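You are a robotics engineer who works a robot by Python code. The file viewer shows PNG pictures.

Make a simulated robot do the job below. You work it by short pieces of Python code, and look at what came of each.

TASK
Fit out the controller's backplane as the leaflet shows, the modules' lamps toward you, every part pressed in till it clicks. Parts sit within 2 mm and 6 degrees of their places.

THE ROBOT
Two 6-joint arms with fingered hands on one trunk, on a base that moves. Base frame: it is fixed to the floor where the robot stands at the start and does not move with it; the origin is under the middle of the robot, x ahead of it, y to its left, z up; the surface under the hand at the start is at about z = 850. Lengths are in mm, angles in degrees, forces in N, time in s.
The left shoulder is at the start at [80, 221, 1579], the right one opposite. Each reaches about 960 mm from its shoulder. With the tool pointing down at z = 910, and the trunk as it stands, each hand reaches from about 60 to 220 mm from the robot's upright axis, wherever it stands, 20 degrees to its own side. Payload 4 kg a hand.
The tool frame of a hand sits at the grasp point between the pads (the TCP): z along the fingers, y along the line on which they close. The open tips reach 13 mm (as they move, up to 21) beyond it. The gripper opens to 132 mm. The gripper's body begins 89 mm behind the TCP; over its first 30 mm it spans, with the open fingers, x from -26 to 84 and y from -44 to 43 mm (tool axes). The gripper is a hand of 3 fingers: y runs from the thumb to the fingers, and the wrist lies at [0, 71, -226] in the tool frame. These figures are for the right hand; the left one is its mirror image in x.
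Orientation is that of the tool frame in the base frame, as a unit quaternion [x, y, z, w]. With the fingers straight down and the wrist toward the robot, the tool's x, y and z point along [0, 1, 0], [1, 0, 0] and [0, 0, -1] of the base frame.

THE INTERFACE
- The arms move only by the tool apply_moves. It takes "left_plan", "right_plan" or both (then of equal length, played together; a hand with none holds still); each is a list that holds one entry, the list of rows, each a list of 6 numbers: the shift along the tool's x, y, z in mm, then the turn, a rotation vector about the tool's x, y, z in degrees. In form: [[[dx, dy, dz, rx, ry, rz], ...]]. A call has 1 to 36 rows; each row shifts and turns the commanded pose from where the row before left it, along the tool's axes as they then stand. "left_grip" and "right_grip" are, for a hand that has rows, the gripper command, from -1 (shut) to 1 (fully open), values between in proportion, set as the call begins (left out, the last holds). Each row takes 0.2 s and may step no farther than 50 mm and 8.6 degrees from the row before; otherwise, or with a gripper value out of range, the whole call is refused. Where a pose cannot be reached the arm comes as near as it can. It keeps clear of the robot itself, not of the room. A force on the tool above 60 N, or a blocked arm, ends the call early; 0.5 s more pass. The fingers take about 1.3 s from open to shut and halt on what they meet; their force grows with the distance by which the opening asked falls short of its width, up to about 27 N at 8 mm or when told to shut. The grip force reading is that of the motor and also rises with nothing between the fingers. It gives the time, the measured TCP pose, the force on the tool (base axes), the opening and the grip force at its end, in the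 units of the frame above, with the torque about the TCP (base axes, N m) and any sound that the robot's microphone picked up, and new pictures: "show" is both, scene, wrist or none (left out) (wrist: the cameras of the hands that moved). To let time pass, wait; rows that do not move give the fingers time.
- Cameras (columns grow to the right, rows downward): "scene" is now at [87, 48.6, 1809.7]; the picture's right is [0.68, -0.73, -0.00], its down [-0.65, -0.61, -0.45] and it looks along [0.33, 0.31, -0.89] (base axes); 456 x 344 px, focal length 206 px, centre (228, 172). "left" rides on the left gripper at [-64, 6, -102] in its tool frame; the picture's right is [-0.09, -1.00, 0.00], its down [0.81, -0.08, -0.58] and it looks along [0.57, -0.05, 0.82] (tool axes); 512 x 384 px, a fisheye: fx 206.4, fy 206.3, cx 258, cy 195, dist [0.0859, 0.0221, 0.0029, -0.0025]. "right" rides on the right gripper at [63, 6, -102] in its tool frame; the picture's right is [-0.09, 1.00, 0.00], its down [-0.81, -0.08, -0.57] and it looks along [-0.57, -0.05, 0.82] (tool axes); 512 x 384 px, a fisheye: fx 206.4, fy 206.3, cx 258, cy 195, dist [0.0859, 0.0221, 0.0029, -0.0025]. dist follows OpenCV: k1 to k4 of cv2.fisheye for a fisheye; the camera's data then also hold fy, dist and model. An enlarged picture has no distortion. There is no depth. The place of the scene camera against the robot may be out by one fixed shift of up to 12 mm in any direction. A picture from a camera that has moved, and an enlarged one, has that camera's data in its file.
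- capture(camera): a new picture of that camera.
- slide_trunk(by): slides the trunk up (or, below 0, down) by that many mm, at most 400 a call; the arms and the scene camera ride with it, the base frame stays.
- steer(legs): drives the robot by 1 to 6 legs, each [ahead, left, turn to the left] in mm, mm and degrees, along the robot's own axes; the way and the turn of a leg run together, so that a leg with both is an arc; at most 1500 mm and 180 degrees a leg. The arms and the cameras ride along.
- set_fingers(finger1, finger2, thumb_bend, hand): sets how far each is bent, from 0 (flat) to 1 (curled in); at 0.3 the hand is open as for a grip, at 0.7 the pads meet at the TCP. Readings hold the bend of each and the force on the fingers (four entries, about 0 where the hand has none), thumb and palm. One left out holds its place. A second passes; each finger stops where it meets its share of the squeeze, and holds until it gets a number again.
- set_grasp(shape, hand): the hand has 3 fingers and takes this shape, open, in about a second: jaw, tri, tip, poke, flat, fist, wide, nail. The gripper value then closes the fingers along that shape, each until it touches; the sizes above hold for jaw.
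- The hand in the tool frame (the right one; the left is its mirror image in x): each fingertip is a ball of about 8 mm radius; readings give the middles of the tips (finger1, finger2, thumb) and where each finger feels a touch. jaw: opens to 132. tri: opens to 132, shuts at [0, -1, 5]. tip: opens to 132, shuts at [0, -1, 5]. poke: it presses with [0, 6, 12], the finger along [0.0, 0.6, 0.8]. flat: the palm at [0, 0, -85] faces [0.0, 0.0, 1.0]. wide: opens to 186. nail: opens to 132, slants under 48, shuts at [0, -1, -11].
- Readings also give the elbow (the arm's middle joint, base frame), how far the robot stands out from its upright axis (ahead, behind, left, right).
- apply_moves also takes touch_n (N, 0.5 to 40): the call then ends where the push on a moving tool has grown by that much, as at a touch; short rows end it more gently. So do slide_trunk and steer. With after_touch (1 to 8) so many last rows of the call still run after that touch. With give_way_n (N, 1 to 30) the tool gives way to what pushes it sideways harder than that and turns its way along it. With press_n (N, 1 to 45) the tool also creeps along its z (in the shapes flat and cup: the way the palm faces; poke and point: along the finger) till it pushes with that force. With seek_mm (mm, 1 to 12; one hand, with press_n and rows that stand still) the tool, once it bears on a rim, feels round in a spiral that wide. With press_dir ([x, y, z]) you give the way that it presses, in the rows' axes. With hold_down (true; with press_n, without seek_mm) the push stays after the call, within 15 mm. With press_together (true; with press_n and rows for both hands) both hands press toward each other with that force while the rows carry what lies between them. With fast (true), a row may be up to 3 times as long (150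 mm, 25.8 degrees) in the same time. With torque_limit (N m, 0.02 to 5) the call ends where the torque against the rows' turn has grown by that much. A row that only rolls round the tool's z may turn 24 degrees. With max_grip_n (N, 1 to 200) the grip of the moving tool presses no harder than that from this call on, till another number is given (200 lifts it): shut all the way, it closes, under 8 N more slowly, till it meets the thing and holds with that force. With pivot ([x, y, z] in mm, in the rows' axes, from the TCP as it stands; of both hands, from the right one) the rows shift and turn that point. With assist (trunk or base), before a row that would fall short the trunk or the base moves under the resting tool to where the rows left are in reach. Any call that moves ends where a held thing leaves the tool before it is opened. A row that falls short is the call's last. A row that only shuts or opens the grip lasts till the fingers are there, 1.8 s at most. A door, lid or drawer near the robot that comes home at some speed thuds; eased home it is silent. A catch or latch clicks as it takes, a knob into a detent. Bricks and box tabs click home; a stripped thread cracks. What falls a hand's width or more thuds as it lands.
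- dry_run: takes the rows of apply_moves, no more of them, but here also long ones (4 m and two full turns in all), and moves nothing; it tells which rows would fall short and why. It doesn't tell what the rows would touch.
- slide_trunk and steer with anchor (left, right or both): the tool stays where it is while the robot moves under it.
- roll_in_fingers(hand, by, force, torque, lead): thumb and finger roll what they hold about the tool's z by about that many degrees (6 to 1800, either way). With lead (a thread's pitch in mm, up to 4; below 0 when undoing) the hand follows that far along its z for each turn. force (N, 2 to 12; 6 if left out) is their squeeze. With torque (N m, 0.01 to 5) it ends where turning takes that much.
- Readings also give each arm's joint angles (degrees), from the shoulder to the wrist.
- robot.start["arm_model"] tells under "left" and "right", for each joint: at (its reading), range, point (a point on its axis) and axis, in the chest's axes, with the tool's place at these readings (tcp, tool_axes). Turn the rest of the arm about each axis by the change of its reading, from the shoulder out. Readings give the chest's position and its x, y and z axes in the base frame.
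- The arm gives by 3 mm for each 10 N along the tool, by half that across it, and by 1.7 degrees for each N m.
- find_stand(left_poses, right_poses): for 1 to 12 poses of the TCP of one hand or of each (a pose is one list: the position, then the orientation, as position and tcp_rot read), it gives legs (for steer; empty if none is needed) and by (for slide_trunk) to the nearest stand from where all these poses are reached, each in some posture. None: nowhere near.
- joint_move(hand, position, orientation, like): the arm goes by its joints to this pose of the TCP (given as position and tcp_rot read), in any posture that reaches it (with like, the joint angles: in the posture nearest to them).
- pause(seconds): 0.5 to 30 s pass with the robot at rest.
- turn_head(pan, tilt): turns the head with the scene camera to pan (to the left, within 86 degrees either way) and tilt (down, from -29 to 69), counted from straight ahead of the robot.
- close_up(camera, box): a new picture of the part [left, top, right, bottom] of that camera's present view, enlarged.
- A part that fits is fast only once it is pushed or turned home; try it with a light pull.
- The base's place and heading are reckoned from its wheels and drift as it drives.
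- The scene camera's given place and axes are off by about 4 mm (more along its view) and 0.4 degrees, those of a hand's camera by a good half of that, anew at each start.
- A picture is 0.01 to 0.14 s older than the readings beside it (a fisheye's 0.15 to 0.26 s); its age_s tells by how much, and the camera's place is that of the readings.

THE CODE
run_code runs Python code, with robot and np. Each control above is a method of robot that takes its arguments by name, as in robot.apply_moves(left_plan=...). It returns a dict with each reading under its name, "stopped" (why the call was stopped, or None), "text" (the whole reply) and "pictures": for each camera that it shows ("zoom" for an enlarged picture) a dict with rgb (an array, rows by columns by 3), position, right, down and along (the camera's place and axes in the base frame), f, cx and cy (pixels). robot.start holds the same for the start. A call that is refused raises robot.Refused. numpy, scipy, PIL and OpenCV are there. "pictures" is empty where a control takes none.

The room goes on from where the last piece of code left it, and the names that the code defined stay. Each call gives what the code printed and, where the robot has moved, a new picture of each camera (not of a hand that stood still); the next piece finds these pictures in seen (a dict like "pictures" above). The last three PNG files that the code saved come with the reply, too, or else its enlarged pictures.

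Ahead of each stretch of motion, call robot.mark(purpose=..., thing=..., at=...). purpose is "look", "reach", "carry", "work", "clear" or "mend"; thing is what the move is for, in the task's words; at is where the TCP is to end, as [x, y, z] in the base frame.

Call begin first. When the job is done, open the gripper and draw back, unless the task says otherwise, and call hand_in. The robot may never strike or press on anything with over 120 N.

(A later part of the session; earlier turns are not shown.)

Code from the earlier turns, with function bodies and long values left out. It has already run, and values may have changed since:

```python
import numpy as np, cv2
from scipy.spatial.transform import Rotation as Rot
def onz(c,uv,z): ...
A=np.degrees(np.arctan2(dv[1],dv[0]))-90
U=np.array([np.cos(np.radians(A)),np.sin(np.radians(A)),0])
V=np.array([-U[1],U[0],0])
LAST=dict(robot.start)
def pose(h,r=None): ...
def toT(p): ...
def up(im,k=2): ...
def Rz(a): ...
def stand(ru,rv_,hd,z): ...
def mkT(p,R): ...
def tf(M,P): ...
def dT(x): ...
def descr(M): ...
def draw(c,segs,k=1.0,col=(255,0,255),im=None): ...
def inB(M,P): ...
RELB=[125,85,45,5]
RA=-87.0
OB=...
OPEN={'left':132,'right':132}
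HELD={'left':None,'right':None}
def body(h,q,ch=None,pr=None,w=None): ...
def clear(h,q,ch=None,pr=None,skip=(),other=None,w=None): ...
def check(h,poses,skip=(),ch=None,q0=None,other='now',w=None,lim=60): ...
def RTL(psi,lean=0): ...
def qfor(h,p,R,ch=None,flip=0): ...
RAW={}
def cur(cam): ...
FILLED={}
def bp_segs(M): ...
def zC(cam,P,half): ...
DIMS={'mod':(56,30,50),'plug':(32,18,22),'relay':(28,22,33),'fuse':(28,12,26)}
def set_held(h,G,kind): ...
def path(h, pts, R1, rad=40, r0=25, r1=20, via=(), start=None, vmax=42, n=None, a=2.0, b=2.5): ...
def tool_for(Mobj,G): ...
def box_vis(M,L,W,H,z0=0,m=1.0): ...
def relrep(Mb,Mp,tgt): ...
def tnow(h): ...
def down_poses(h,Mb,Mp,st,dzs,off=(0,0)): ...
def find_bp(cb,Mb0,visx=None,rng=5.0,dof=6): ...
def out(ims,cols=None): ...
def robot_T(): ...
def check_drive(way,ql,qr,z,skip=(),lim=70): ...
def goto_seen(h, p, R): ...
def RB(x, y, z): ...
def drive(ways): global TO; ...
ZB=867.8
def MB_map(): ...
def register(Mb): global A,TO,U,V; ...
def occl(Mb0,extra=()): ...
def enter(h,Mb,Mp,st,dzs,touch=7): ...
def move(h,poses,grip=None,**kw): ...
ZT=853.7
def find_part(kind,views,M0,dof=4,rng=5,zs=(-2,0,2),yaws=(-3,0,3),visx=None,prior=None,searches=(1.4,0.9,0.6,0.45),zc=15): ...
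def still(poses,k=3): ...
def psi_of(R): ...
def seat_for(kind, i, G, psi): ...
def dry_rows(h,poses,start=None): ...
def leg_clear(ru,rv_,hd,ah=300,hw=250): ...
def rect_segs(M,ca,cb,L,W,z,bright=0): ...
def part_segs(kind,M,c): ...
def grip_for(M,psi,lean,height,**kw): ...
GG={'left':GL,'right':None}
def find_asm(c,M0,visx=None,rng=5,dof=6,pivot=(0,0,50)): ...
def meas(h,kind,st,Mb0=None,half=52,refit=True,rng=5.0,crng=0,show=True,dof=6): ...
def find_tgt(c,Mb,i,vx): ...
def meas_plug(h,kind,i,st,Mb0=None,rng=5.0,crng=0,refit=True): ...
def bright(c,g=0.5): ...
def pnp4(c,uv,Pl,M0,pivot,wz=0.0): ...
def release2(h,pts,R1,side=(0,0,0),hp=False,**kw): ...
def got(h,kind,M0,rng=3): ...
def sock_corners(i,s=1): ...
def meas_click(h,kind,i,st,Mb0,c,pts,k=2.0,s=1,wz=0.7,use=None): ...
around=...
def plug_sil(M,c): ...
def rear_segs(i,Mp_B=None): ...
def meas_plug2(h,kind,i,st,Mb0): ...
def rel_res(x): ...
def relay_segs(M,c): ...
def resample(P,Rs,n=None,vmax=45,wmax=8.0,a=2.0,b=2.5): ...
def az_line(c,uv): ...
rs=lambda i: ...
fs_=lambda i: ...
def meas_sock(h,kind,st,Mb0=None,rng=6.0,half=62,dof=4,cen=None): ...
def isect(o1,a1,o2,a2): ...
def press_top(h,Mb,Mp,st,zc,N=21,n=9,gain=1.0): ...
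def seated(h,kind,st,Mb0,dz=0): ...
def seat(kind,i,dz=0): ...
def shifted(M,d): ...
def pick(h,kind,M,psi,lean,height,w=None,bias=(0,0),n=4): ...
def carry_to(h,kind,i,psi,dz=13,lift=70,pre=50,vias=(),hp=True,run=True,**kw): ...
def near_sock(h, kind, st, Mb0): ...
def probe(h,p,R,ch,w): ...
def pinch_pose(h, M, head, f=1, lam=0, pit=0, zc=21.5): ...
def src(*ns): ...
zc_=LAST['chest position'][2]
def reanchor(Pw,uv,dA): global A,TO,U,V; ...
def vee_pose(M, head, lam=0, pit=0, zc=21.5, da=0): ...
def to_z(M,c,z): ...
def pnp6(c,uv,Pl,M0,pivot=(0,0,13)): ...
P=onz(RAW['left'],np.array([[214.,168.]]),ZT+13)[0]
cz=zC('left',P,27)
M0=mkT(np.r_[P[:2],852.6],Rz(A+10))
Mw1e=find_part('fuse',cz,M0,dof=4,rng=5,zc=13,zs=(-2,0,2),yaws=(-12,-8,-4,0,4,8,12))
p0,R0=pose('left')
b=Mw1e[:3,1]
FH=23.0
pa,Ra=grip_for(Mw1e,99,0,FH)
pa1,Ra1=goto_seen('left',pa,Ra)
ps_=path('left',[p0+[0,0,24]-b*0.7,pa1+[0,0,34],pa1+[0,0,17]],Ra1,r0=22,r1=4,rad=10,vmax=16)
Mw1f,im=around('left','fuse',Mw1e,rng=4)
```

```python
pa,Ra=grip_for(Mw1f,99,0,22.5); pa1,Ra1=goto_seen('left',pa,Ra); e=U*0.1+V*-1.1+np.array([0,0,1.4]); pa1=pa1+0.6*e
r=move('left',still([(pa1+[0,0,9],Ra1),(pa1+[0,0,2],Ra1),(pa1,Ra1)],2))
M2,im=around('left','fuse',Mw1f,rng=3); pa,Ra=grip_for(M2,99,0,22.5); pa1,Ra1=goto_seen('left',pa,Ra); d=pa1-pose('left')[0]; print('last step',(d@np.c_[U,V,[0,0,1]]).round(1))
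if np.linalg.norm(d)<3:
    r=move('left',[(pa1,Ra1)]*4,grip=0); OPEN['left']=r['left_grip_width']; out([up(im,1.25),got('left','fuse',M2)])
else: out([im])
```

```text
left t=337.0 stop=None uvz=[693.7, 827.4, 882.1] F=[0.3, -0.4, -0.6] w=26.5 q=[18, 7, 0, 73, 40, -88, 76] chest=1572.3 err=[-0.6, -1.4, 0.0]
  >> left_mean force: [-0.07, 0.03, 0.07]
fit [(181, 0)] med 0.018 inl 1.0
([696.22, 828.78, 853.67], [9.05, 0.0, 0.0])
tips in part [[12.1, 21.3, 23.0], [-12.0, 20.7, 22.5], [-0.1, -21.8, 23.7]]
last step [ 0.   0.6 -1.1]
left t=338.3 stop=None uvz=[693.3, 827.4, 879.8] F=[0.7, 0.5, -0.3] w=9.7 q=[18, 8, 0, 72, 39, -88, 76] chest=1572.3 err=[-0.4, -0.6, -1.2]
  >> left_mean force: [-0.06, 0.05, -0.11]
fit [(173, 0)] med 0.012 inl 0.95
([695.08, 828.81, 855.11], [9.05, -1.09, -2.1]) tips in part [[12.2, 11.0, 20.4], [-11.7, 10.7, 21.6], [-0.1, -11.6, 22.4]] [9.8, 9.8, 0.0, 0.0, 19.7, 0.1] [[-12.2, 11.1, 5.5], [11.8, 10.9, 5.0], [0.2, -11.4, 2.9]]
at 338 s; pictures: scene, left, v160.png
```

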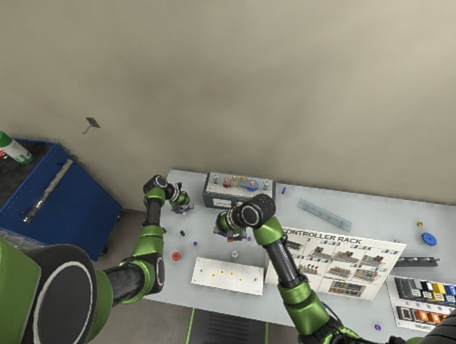

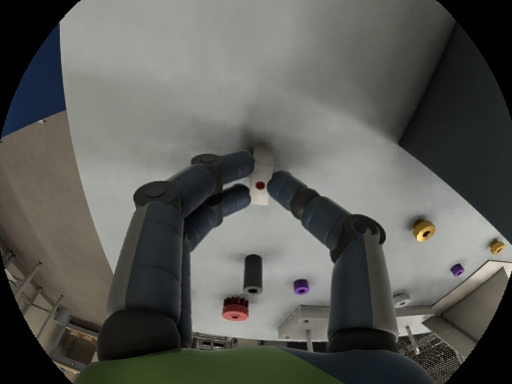

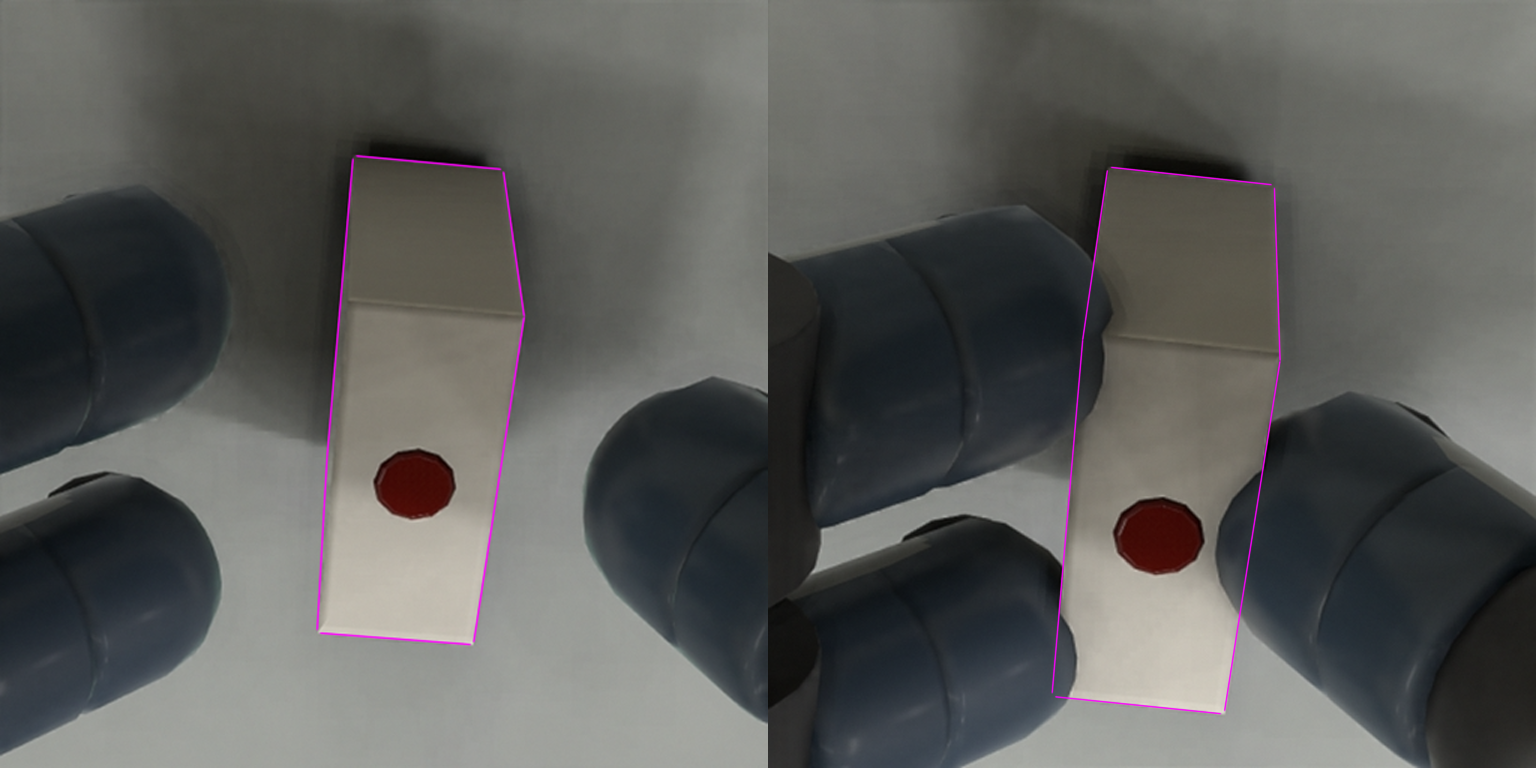

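```python
for k in ('wfuse',): OB.pop(k,None)
SH=(0,-205,0); chH=stand(*SH,zc_); MBP=MB_map()
for h,kind,i,psi in (('right','r',0,270),('left','f',3,90)):
    st=seat_for(kind,i,GG[h],psi); p,R=tool_for(MBP@st,GG[h]); print(h,toT(p).round(),probe(h,p,R,chH,OPEN[h]),qfor(h,p,R,chH).round())
pL=RB(375,320,1085); RL=RTL(112,0); p0=pose('left')[0]
pl=path('left',[p0+[0,0,110],pL],RL,r0=40,r1=10,rad=70); Ql=check('left',pl); print(dry_rows('left',pl))
qr=np.array(LAST['right_joint angles'])
check_drive([robot_T(),(0,500,0),SH],Ql[-1],qr,zc_); print([round(leg_clear(*s)[0]) for s in [robot_T(),(0,500,0),SH]])
```

```text
right [ 416. -105.  905.] D611 m52 q6=-61 plate:-14 r1:0 r2:33 [-37.   7.   0.  76.  34. -61. 120.]
left [ 413. -359.  895.] D646 m52 q6=-58 plate:-15 m5:36 p5:39 [-42.  15.   0.  65.  33. -58. 120.]
left rows 8 bad [(7, 'lim', [31.0, -7.0, 0.0, 123.0, 45.0, -116.0, 100.0])] end q [31.0, -7.0, 0.0, 123.0, 45.0, -116.0, 100.0] minmargin -0.9 {'sample': (45, 0), 'table': (15, 0)}
([7], 'row 8: joint 5 at its end (1 is at the shoulder)')
{}
[104, 158, 119]
at 338 s; pictures: scene
```

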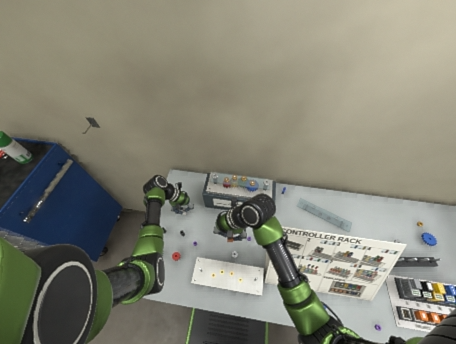

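```python
pL=RB(385,305,1020); RL=RTL(110,0)
pl=path('left',[p0+[0,0,95],pL],RL,r0=40,r1=10,rad=70); Ql=check('left',pl); b=dry_rows('left',pl); print(b)
check_drive([robot_T(),(0,500,0),SH],Ql[-1],qr,zc_)
st=seat_for('r',0,GG['right'],270); p,R=tool_for(MBP@st,GG['right']); print({k:round(v) for k,v in clear('left',Ql[-1],chH,other=body('right',qfor('right',p+[0,0,60],R,chH),chH)).items() if v<120})
if not b[0]:
    robot.mark(purpose='carry',thing='white fuse and last relay',at=[float(x) for x in pL])
    r=move('left',pl)
    if not r['stopped']:
        robot.mark(purpose='carry',thing='last relay',at=[float(x) for x in p])
        r=drive([(0,500,0),SH])
```

```text
left rows 7 bad [] end q [28.0, -9.0, 0.0, 113.0, 42.0, -107.0, 93.0] minmargin 8.1 {'sample': (45, 0), 'table': (14, 0)}
([], '')
{}
{'leaf': 70, 'other': 105}
left t=340.3 stop=None uvz=[591.7, 853.5, 1020.3] F=[0.5, 1.1, 0.3] w=9.8 q=[29, -9, 0, 114, 42, -107, 92] chest=1572.3 err=[0.9, 3.0, 0.3]
legs [[-210.0, -39.0, -1.0], [0.0, -705.0, 0.0]] stop None t 345.7 at [   7.4 -190.5   -0.4]
now [   7.4 -210.9   -0.4]
at 346 s; pictures: scene, right, left
```

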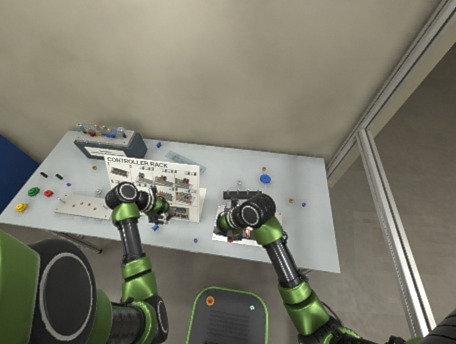

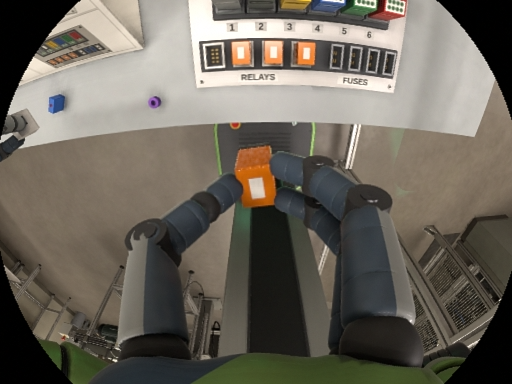

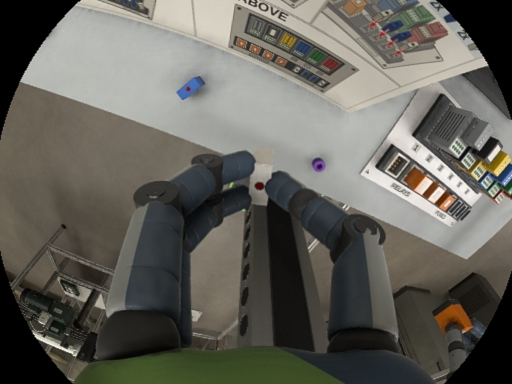

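```python
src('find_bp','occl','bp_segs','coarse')
h='right'; cur(h); M0=MB_map()
# first guess from the empty socket's pixel
P=onz(RAW[h],np.array([[213.,56.]]),ZB+5)[0]; d=P-tf(M0,[RA,RELB[0],5]); print('offset',(d@U).round(1),(d@V).round(1)); M0=shifted(M0,np.r_[d[:2],0])
cb=zC(h,tf(M0,[RA+5,60,8]),95); Mb=find_bp([cb],M0,occl(M0,[]),rng=6,dof=4); print(descr(Mb))
cb2=zC(h,tf(Mb,[RA+5,-70,8]),95); Mb=find_bp([cb,cb2],Mb,occl(Mb,[]),rng=2,dof=4); print(descr(Mb))
out([draw(cb,bp_segs(Mb),1.8),draw(cb2,bp_segs(Mb),1.8)])
```

```text
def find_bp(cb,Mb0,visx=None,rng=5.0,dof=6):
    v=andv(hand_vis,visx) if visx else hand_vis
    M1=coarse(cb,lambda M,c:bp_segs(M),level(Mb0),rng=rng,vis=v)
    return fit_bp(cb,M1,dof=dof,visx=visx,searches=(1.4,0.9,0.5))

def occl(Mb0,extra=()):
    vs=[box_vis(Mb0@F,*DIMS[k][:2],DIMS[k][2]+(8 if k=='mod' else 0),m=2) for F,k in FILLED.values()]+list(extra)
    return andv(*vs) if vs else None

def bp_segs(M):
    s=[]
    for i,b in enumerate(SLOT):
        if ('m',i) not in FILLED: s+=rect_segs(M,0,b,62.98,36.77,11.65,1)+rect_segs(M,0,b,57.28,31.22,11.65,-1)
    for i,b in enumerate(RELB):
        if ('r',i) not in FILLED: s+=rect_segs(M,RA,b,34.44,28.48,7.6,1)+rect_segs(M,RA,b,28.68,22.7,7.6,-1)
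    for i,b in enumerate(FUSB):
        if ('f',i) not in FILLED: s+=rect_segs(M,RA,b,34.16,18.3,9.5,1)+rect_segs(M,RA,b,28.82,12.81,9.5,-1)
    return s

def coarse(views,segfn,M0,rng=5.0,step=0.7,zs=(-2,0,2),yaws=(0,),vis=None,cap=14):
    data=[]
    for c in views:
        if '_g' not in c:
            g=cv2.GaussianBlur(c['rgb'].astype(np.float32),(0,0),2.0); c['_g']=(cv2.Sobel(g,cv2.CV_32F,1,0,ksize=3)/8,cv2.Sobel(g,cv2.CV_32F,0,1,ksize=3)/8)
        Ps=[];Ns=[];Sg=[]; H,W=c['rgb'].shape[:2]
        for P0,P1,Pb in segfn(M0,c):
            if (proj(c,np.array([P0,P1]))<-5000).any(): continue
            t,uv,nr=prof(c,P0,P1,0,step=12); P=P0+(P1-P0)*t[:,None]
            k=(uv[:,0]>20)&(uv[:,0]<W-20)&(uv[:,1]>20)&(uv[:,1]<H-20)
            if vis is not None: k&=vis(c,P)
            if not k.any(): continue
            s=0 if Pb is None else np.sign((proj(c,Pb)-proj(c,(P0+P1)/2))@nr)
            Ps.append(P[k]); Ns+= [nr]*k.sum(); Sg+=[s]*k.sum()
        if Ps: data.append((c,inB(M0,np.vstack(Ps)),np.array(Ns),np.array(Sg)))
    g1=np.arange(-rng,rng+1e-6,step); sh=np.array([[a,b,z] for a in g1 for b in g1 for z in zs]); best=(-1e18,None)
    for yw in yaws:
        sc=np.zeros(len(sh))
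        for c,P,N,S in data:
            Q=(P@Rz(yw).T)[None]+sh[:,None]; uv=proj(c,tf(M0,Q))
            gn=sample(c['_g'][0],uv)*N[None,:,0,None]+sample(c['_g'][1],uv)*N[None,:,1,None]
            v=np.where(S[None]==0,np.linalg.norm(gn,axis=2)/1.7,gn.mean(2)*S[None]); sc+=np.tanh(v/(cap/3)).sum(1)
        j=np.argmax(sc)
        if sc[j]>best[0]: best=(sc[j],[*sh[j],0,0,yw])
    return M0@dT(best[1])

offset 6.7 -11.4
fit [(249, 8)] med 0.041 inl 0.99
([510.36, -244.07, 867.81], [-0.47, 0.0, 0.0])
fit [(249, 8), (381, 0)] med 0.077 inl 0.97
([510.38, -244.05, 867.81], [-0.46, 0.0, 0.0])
at 346 s; pictures: v161.png
```

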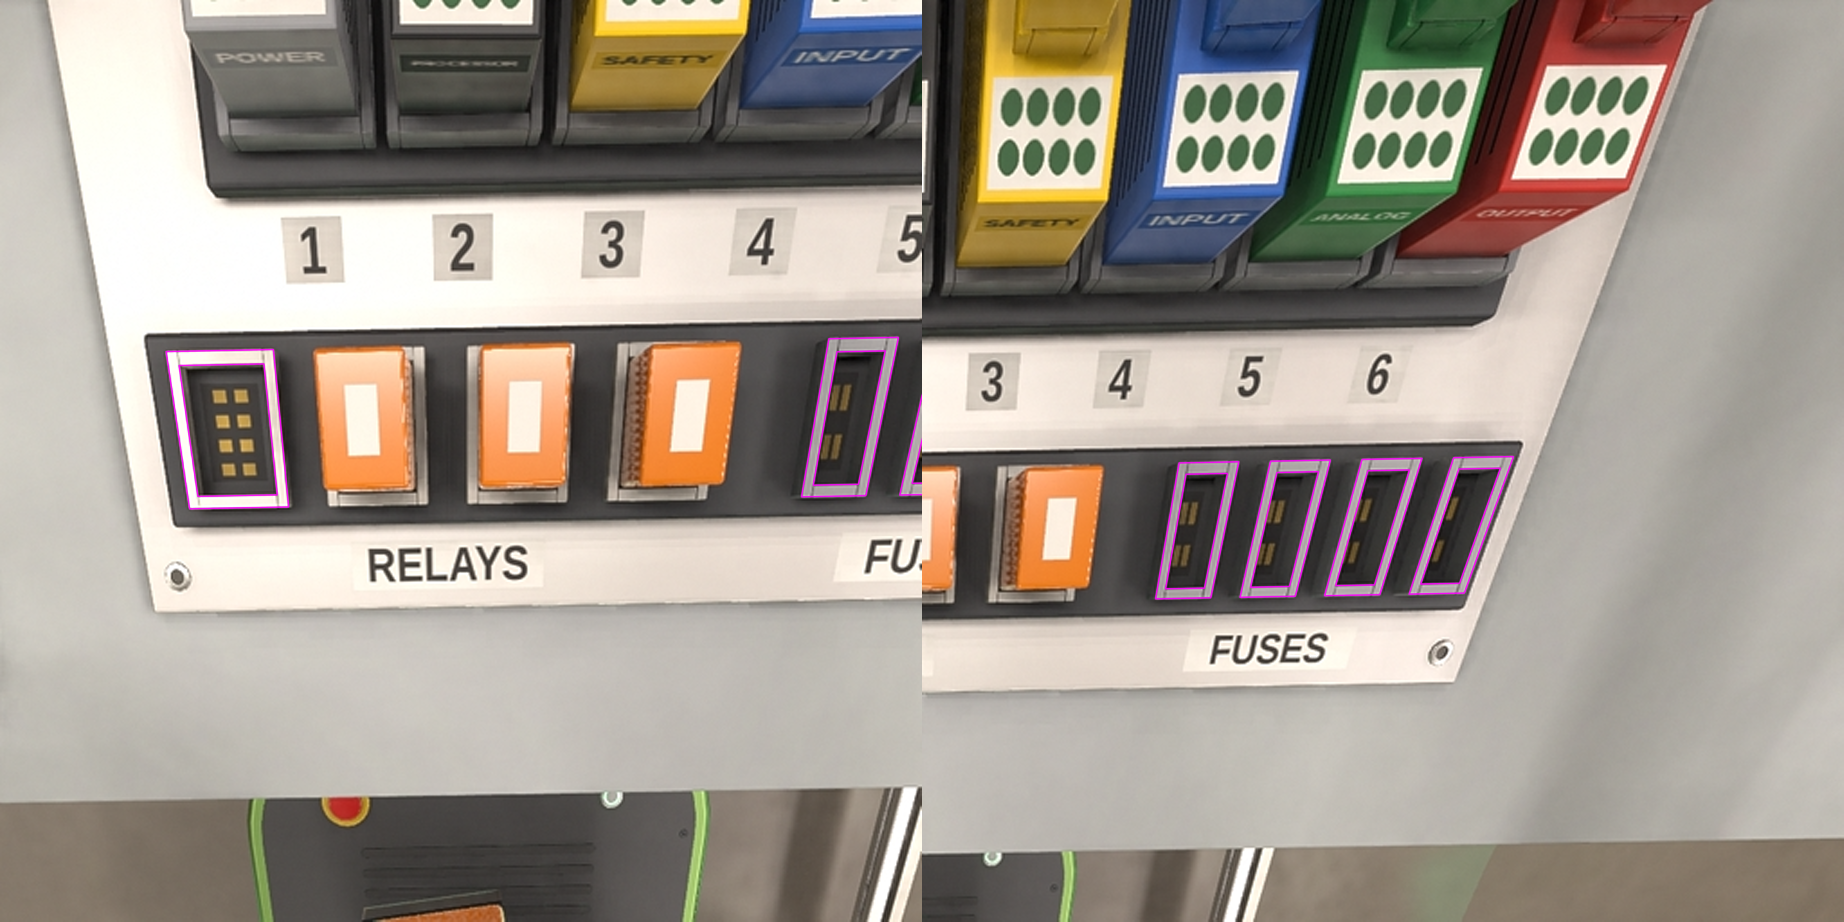

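```python
register(Mb); MBP=MB_map()
cur('left'); P=onz(RAW['left'],np.array([[191.,88.]]),ZT+13)[0]; cz=zC('left',P,30)
Mb1=find_part('fuse',cz,mkT(np.r_[P[:2],852.5],Rz(A-34)),dof=4,rng=5,zc=13,zs=(-2,0,2)); Mb1=to_z(Mb1,cz,853); B1T=descr(Mb1); print('B1',B1T)
h='right'; got(h,'relay',tnow(h)@GG[h],rng=1.5)
st=seat_for('r',0,GG[h],270); p1,R1=tool_for(MBP@st@dT([0,0,13,0,0,0]),GG[h])
ps_=still(path(h,[p1+[0,0,70],p1],R1,rad=55,r0=0,r1=35)); check(h,ps_,lim=30); b=dry_rows(h,ps_); print(b)
if not b[0]:
    robot.mark(purpose='carry',thing='last relay',at=[float(x) for x in p1-[0,0,13]])
    r=move(h,ps_); ER=pose(h)[0]-ps_[-1][0]; Mb,Mp=meas_sock(h,'relay',st)
```

```text
registered: map was off by [  9.4 -13.5] 0.04 robot [  -2.  -197.1   -0.4]
fit [(161, 0)] med 0.013 inl 1.0
B1 ([388.56, 198.43, 853.0], [-33.44, 0.0, 0.0])
fit [(342, 0)] med 0.037 inl 0.86
([333.24, -161.0, 1051.24], [-173.29, -0.76, 0.33]) tips in part [[-11.3, 17.3, 30.1], [12.2, 16.5, 30.5], [-1.5, -17.1, 31.0]] [11.7, 9.4, 0.0, 0.0, 21.1, 0.0] [[11.5, 16.6, 4.6], [-12.0, 16.9, 4.0], [0.0, -17.3, 3.6]]
right rows 10 bad [] end q [-36.0, 6.0, 0.0, 80.0, 34.0, -62.0, 119.0] minmargin 24.7 {'plate': (-1, 6), 'table': (27, 6), 'r1': (6, 6)}
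([], '')
right t=347.7 stop=None uvz=[415.7, -105.1, 916.1] F=[0.3, 0.4, -1.1] w=18.9 q=[-36, 5, 0, 81, 33, -62, 120] chest=1572.9 err=[0.0, -0.2, -0.8]
  >> right_mean force: [0.0, 0.1, -0.58]
fit [(329, 0)] med 0.042 inl 0.84
slip [-0.1  0.   0.2] 0.08
fit [(65, 0)] med 0.029 inl 0.94
bp ([503.17, -234.37, 869.8], [-0.37, 0.0, 0.0])
part vs seat: da,db,dz [2.01, -2.93, 10.05] roll,pitch,yaw [0.07, 0.05, -0.37]
at 348 s; pictures: scene, right, v162.png
```

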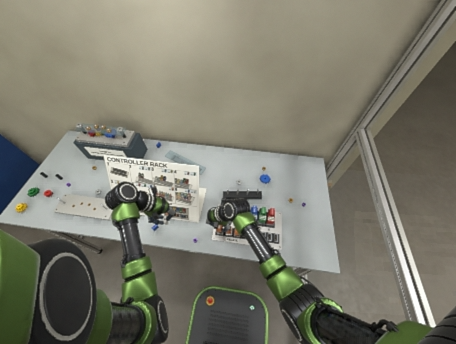

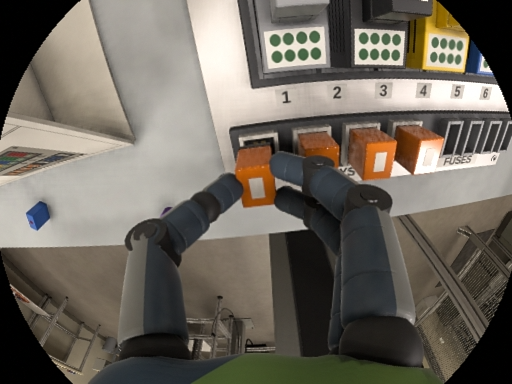

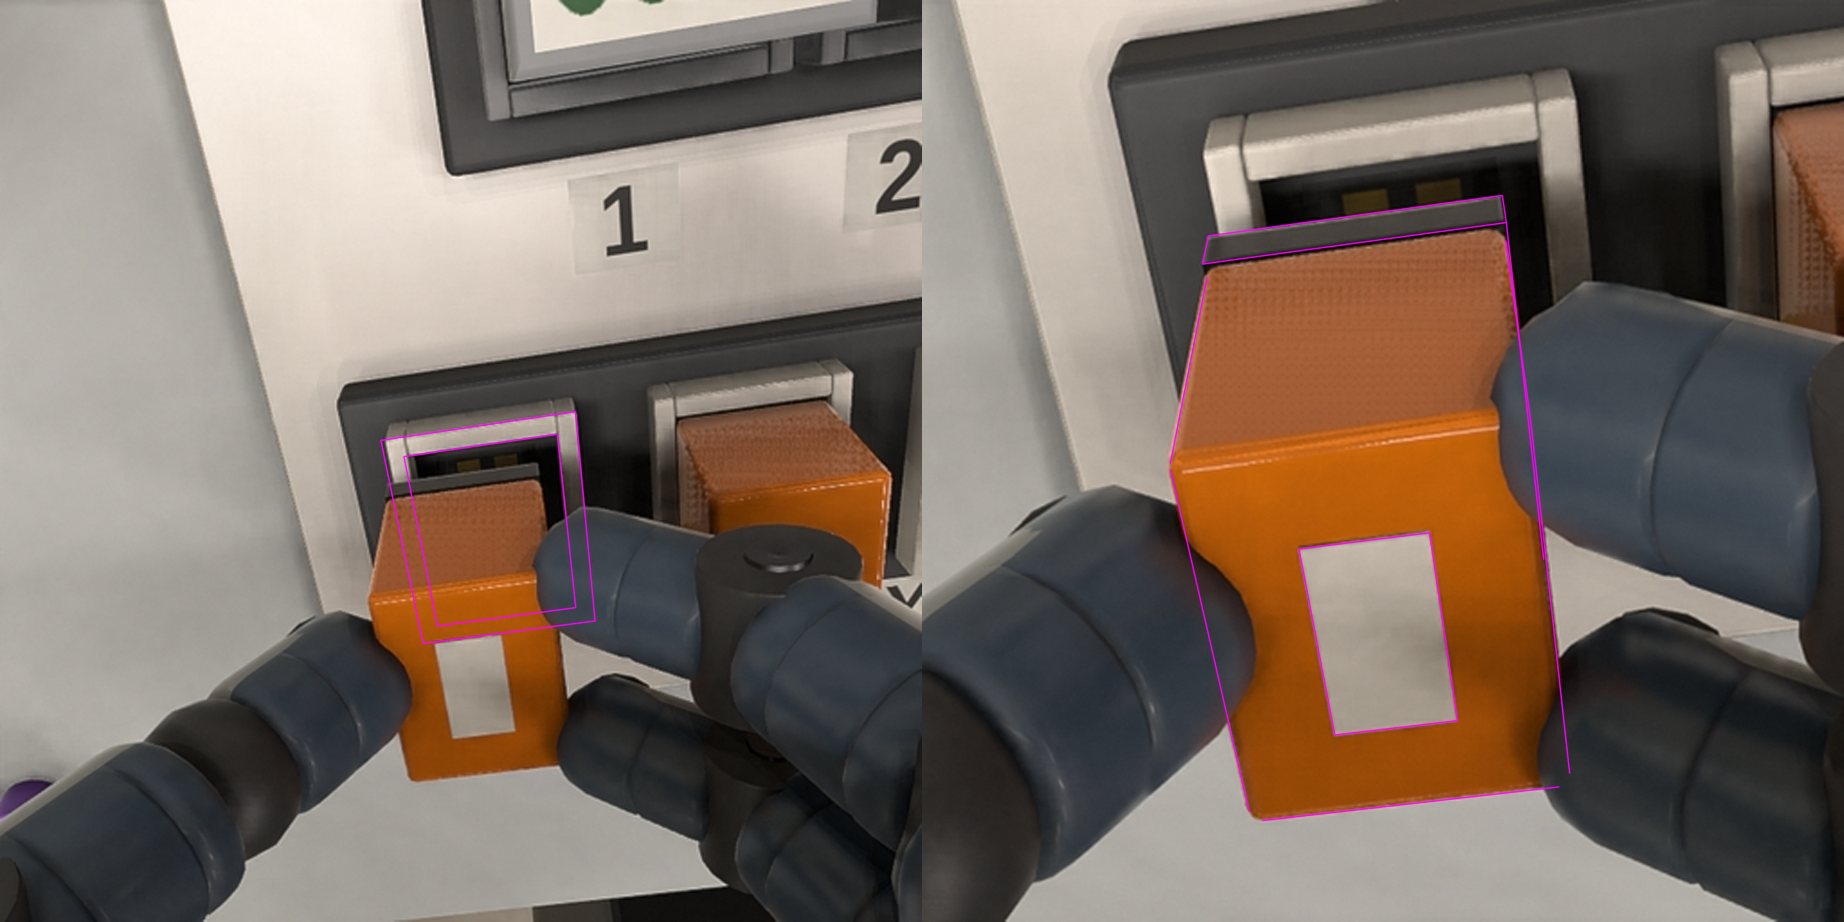

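```python
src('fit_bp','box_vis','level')
vis_=occl(MBP,[box_vis(Mp,28,22,36,m=1.2)])
cbA=zC(h,tf(MBP,[RA+8,100,8]),48); cbB=zC(h,tf(MBP,[RA,-75,9]),60); cbC=zC(h,tf(MBP,[RA+8,30,8]),55)
MbA=find_bp([cbA,cbB],Mb,vis_,rng=4,dof=4); print(descr(MbA)); relrep(MbA,Mp,st)
def rims(M): 
    s=bp_segs(M)
    for i,b in enumerate(RELB):
        if ('r',i) in FILLED: s+=rect_segs(M,RA,b,34.44,28.48,7.6,1)
    return s
out([draw(c_,rims(MbA),1.7) for c_ in (cbA,cbB,cbC)],2)
```

```text
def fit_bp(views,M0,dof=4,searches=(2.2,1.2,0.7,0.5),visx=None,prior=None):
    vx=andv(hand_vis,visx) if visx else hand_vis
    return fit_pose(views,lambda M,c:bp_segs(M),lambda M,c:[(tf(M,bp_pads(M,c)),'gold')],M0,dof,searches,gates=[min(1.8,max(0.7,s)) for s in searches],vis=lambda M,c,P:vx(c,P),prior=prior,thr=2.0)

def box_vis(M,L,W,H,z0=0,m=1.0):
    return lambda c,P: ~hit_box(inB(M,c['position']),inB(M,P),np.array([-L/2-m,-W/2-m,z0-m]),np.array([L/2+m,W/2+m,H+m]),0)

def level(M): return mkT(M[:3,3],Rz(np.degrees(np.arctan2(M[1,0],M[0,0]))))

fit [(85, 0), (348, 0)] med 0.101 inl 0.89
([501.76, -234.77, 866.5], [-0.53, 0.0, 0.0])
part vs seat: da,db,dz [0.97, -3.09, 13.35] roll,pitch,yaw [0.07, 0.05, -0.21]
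at 348 s; pictures: v163.png
```

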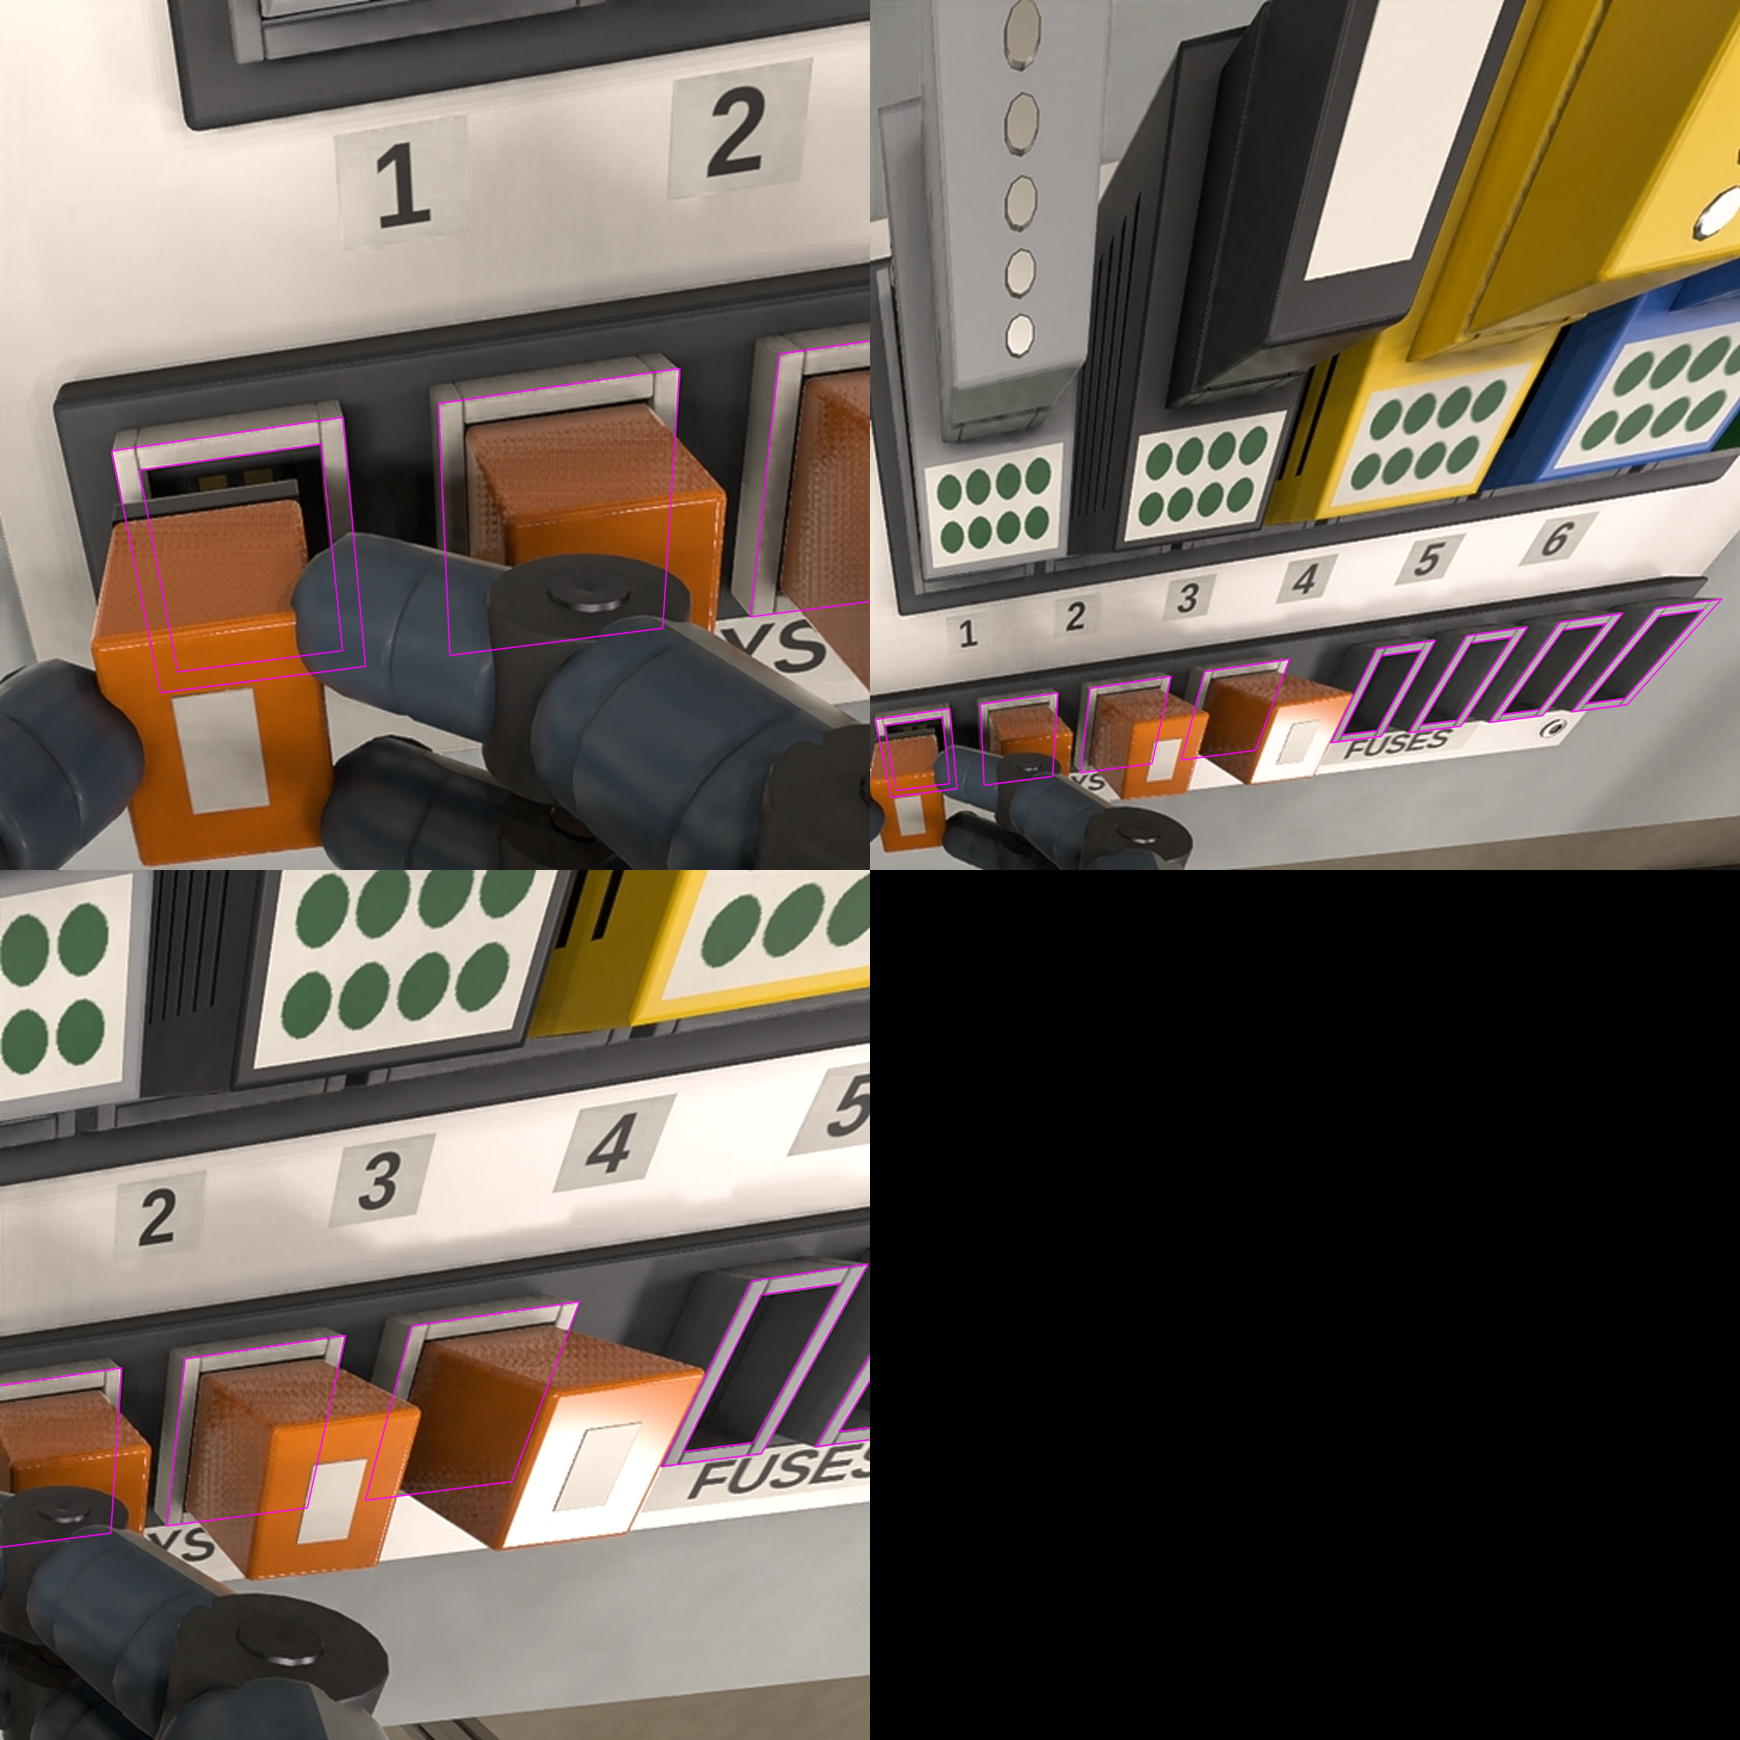

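```python
def meas2(h,kind,st,Mb0,cens,low=False,show=True):
    cur(h); M0=tnow(h)@GG[h]; L,W,H=DIMS[kind]; cp=zC(h,tf(M0,[0,0,H*0.45]),22 if H<30 else 29)
    Mp=find_part(kind,cp,M0,dof=6,rng=0,searches=(0.9,0.55,0.4),zc=H*0.8,visx=(lambda c,P:inB(M0,P)[:,2]>3) if low else None)
    Gn=np.linalg.inv(tnow(h))@Mp; print('slip',(tf(Gn,[0,0,0])-tf(GG[h],[0,0,0])).round(2),round(float(np.degrees(Rot.from_matrix(Gn[:3,:3]@GG[h][:3,:3].T).magnitude())),2)); GG[h]=Gn; set_held(h,Gn,kind)
    cbs=[zC(h,tf(Mb0,c_),hf) for c_,hf in cens]; Mb=find_bp(cbs,Mb0,occl(Mb0,[box_vis(Mp,L,W,H,m=1.4)]),rng=3.5,dof=4); print('bp',descr(Mb)); E=relrep(Mb,Mp,st)
    if show: out([draw(cbs[0],rims(Mb),1.7),draw(cp,part_segs(kind,Mp,cp),1.7)])
    return Mb,Mp,E
def nudge(h,Mb,Mp,st,dz,er=None,k=0.6):
    p,R=down_poses(h,Mb,Mp,st,[dz])[0]; p0=pose(h)[0]
    if er is not None: p=p+k*er
    r=move(h,still([((p0+p)/2*[0,0,1]+p*[1,1,0],R),(p,R)],2)); return pose(h)[0]-p
CR0=[([RA+8,100,8],48),([RA,-75,9],60)]
ER=nudge(h,MbA,Mp,st,9.3,ER); Mb,Mp,E=meas2(h,'relay',st,MbA,CR0)
```

```text
right t=349.0 stop=None uvz=[417.7, -108.2, 912.1] F=[0.4, -0.7, -0.3] w=18.9 q=[-36, 5, 0, 81, 34, -62, 118] chest=1572.9 err=[0.9, 0.2, 0.5]
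  >> right_mean force: [0.13, 0.05, -0.44]
fit [(360, 0)] med 0.045 inl 0.94
slip [ 0. -0. -0.] 0.16
fit [(55, 0), (345, 0)] med 0.104 inl 0.89
bp ([501.71, -233.43, 867.68], [-0.55, 0.0, 0.0])
part vs seat: da,db,dz [0.51, -0.67, 9.05] roll,pitch,yaw [-0.27, -0.18, 0.38]
at 349 s; pictures: scene, right, v164.png
```

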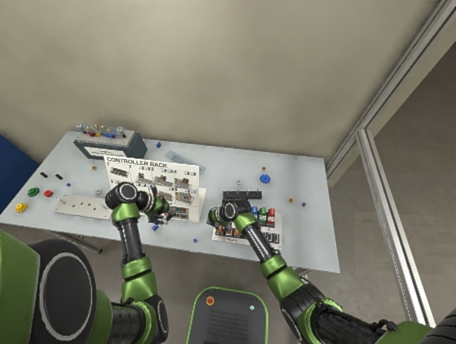

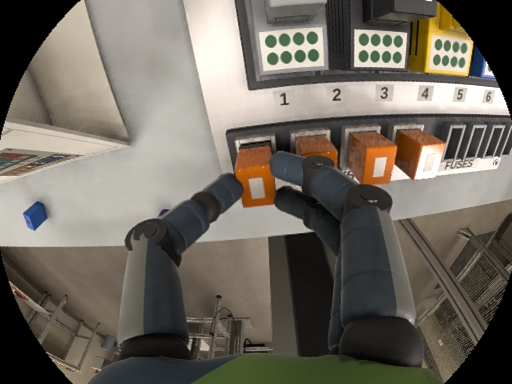

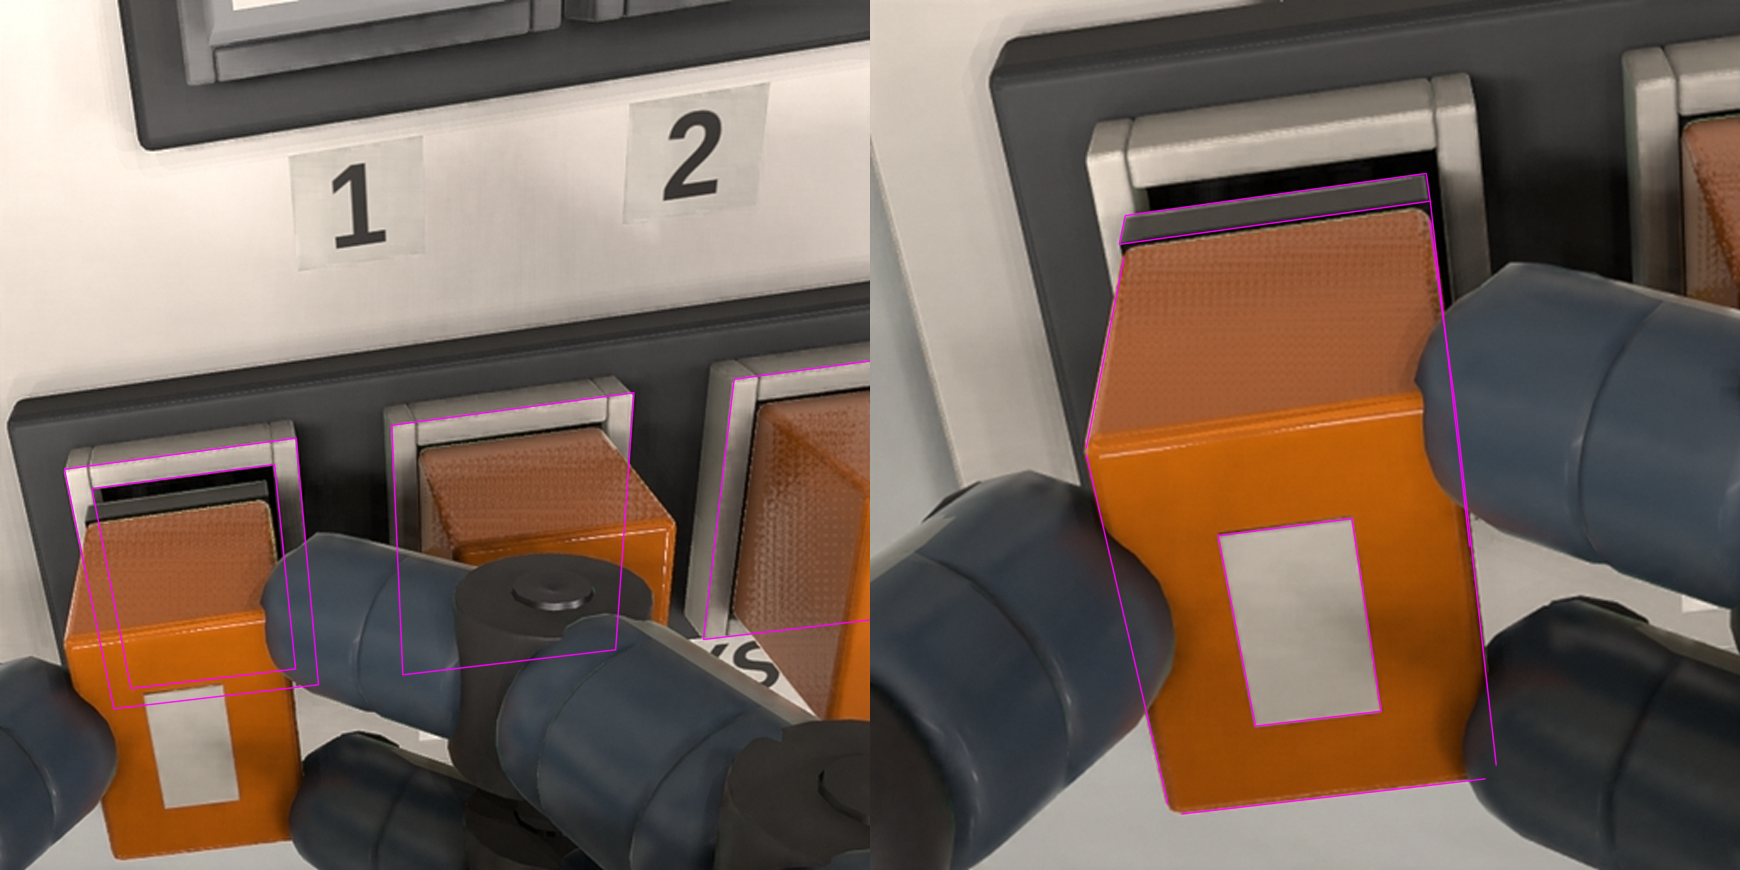

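```python
robot.mark(purpose='work',thing='last relay',at=[float(x) for x in pose(h)[0]-[0,0,9]])
r,est=enter(h,Mb,Mp,st,[8.6,8.0,7.0,5.5,4,2.5,1.0],touch=7)
Mb,Mp,E=meas2(h,'relay',st,Mb,CR0,low=True)
```

```text
right t=351.1 stop=stopped in row 7 (right hand): the force on the tool changed by as much as was asked; the  uvz=[416.5, -108.2, 909.7] F=[-0.7, 1.6, -0.3] w=19.4 q=[-36, 5, 0, 80, 34, -62, 119] chest=1572.8 err=[-1.6, 0.5, 5.6]
est dz 6.6
fit [(295, 0)] med 0.037 inl 0.94
slip [ 0.1 -1.2  0.3] 2.48
fit [(47, 0), (342, 0)] med 0.103 inl 0.83
bp ([502.5, -234.88, 867.38], [-0.57, 0.0, 0.0])
part vs seat: da,db,dz [0.32, -0.16, 5.52] roll,pitch,yaw [-2.15, 0.79, -0.38]
at 351 s; pictures: scene, right, v165.png
```

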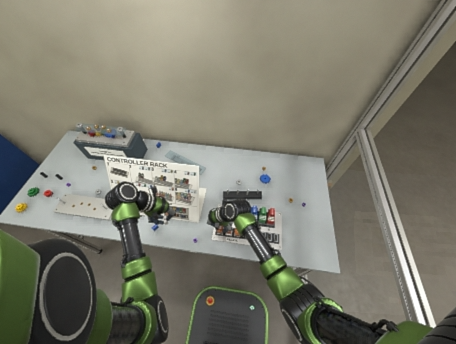

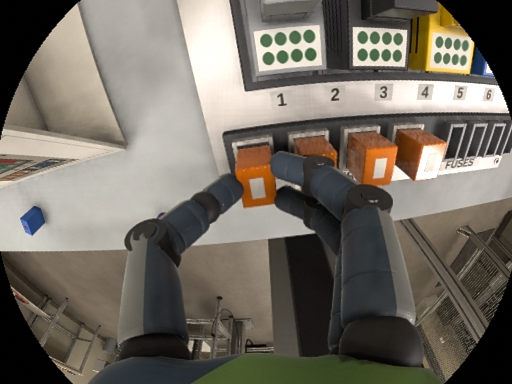

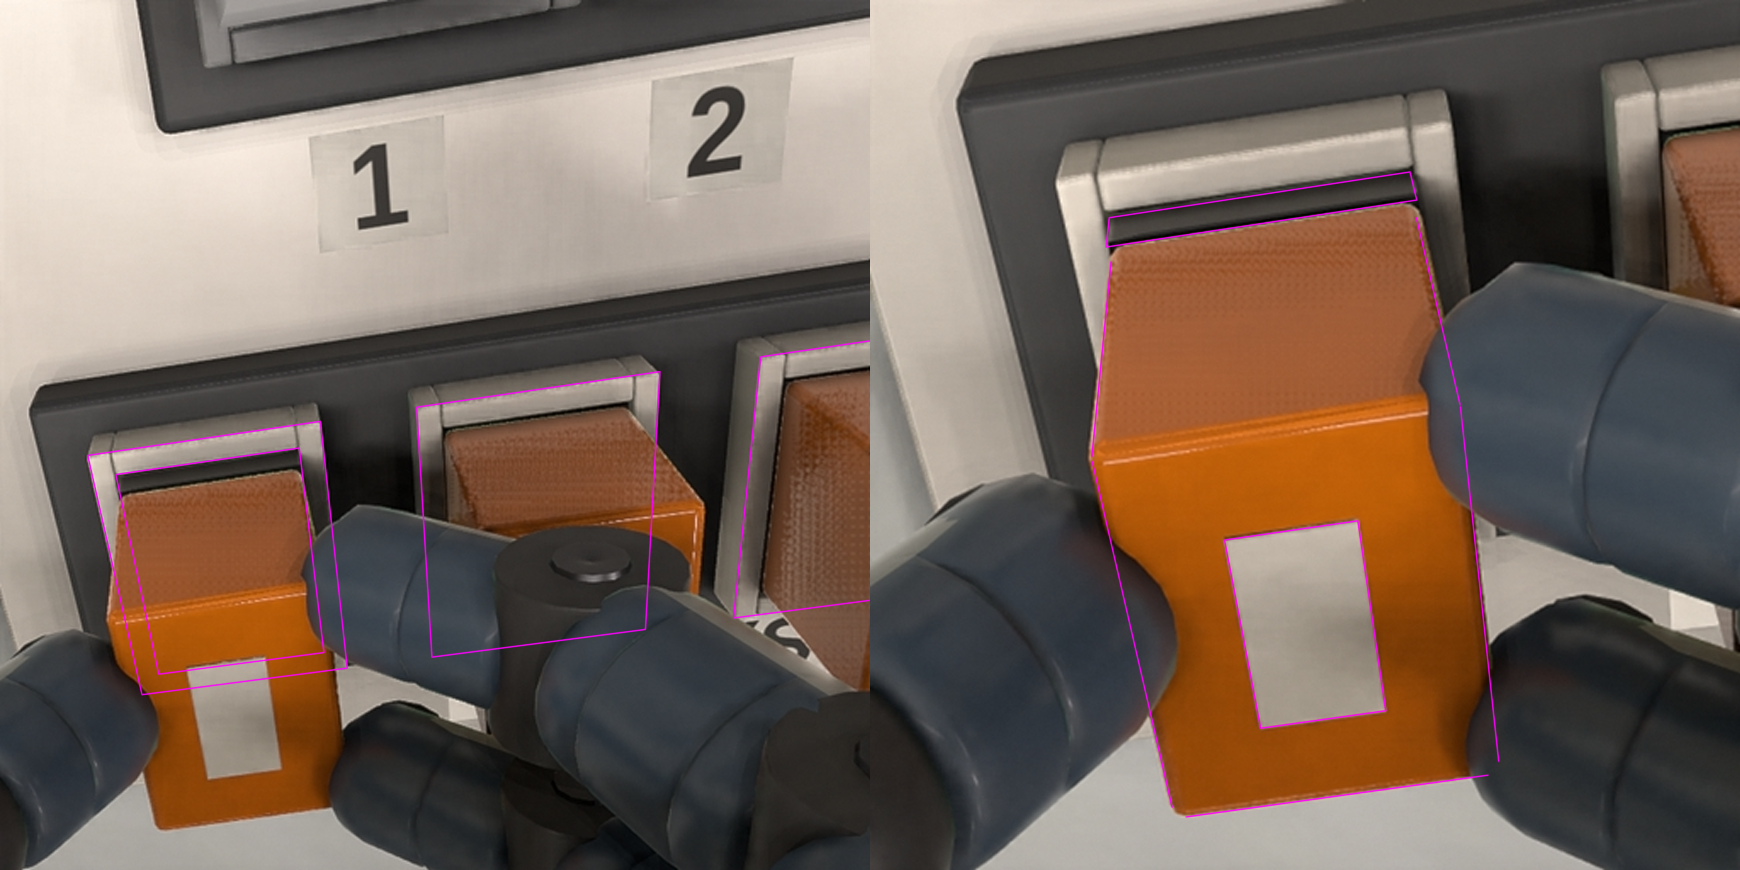

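```python
r=press_top(h,Mb,Mp,st,30.5,N=21,n=9)
cur(h); cp=zC(h,tf(Mb@st,[0,-15,16]),42); out([up(cp['rgb'],2)]); print(LAST['right_finger forces'])
```

```text
shift 0.75 0.97
right t=353.2 stop=None uvz=[418.6, -108.6, 905.3] F=[-1.1, -1.6, 19.6] w=20.4 q=[-36, 6, 0, 79, 34, -61, 119] chest=1572.6
  >> right_mean force: [-0.23, -1.95, 18.09]
[17.4, 14.9, 0.0, 0.0, 23.9, 0.1]
at 353 s; pictures: scene, right, v166.png
```

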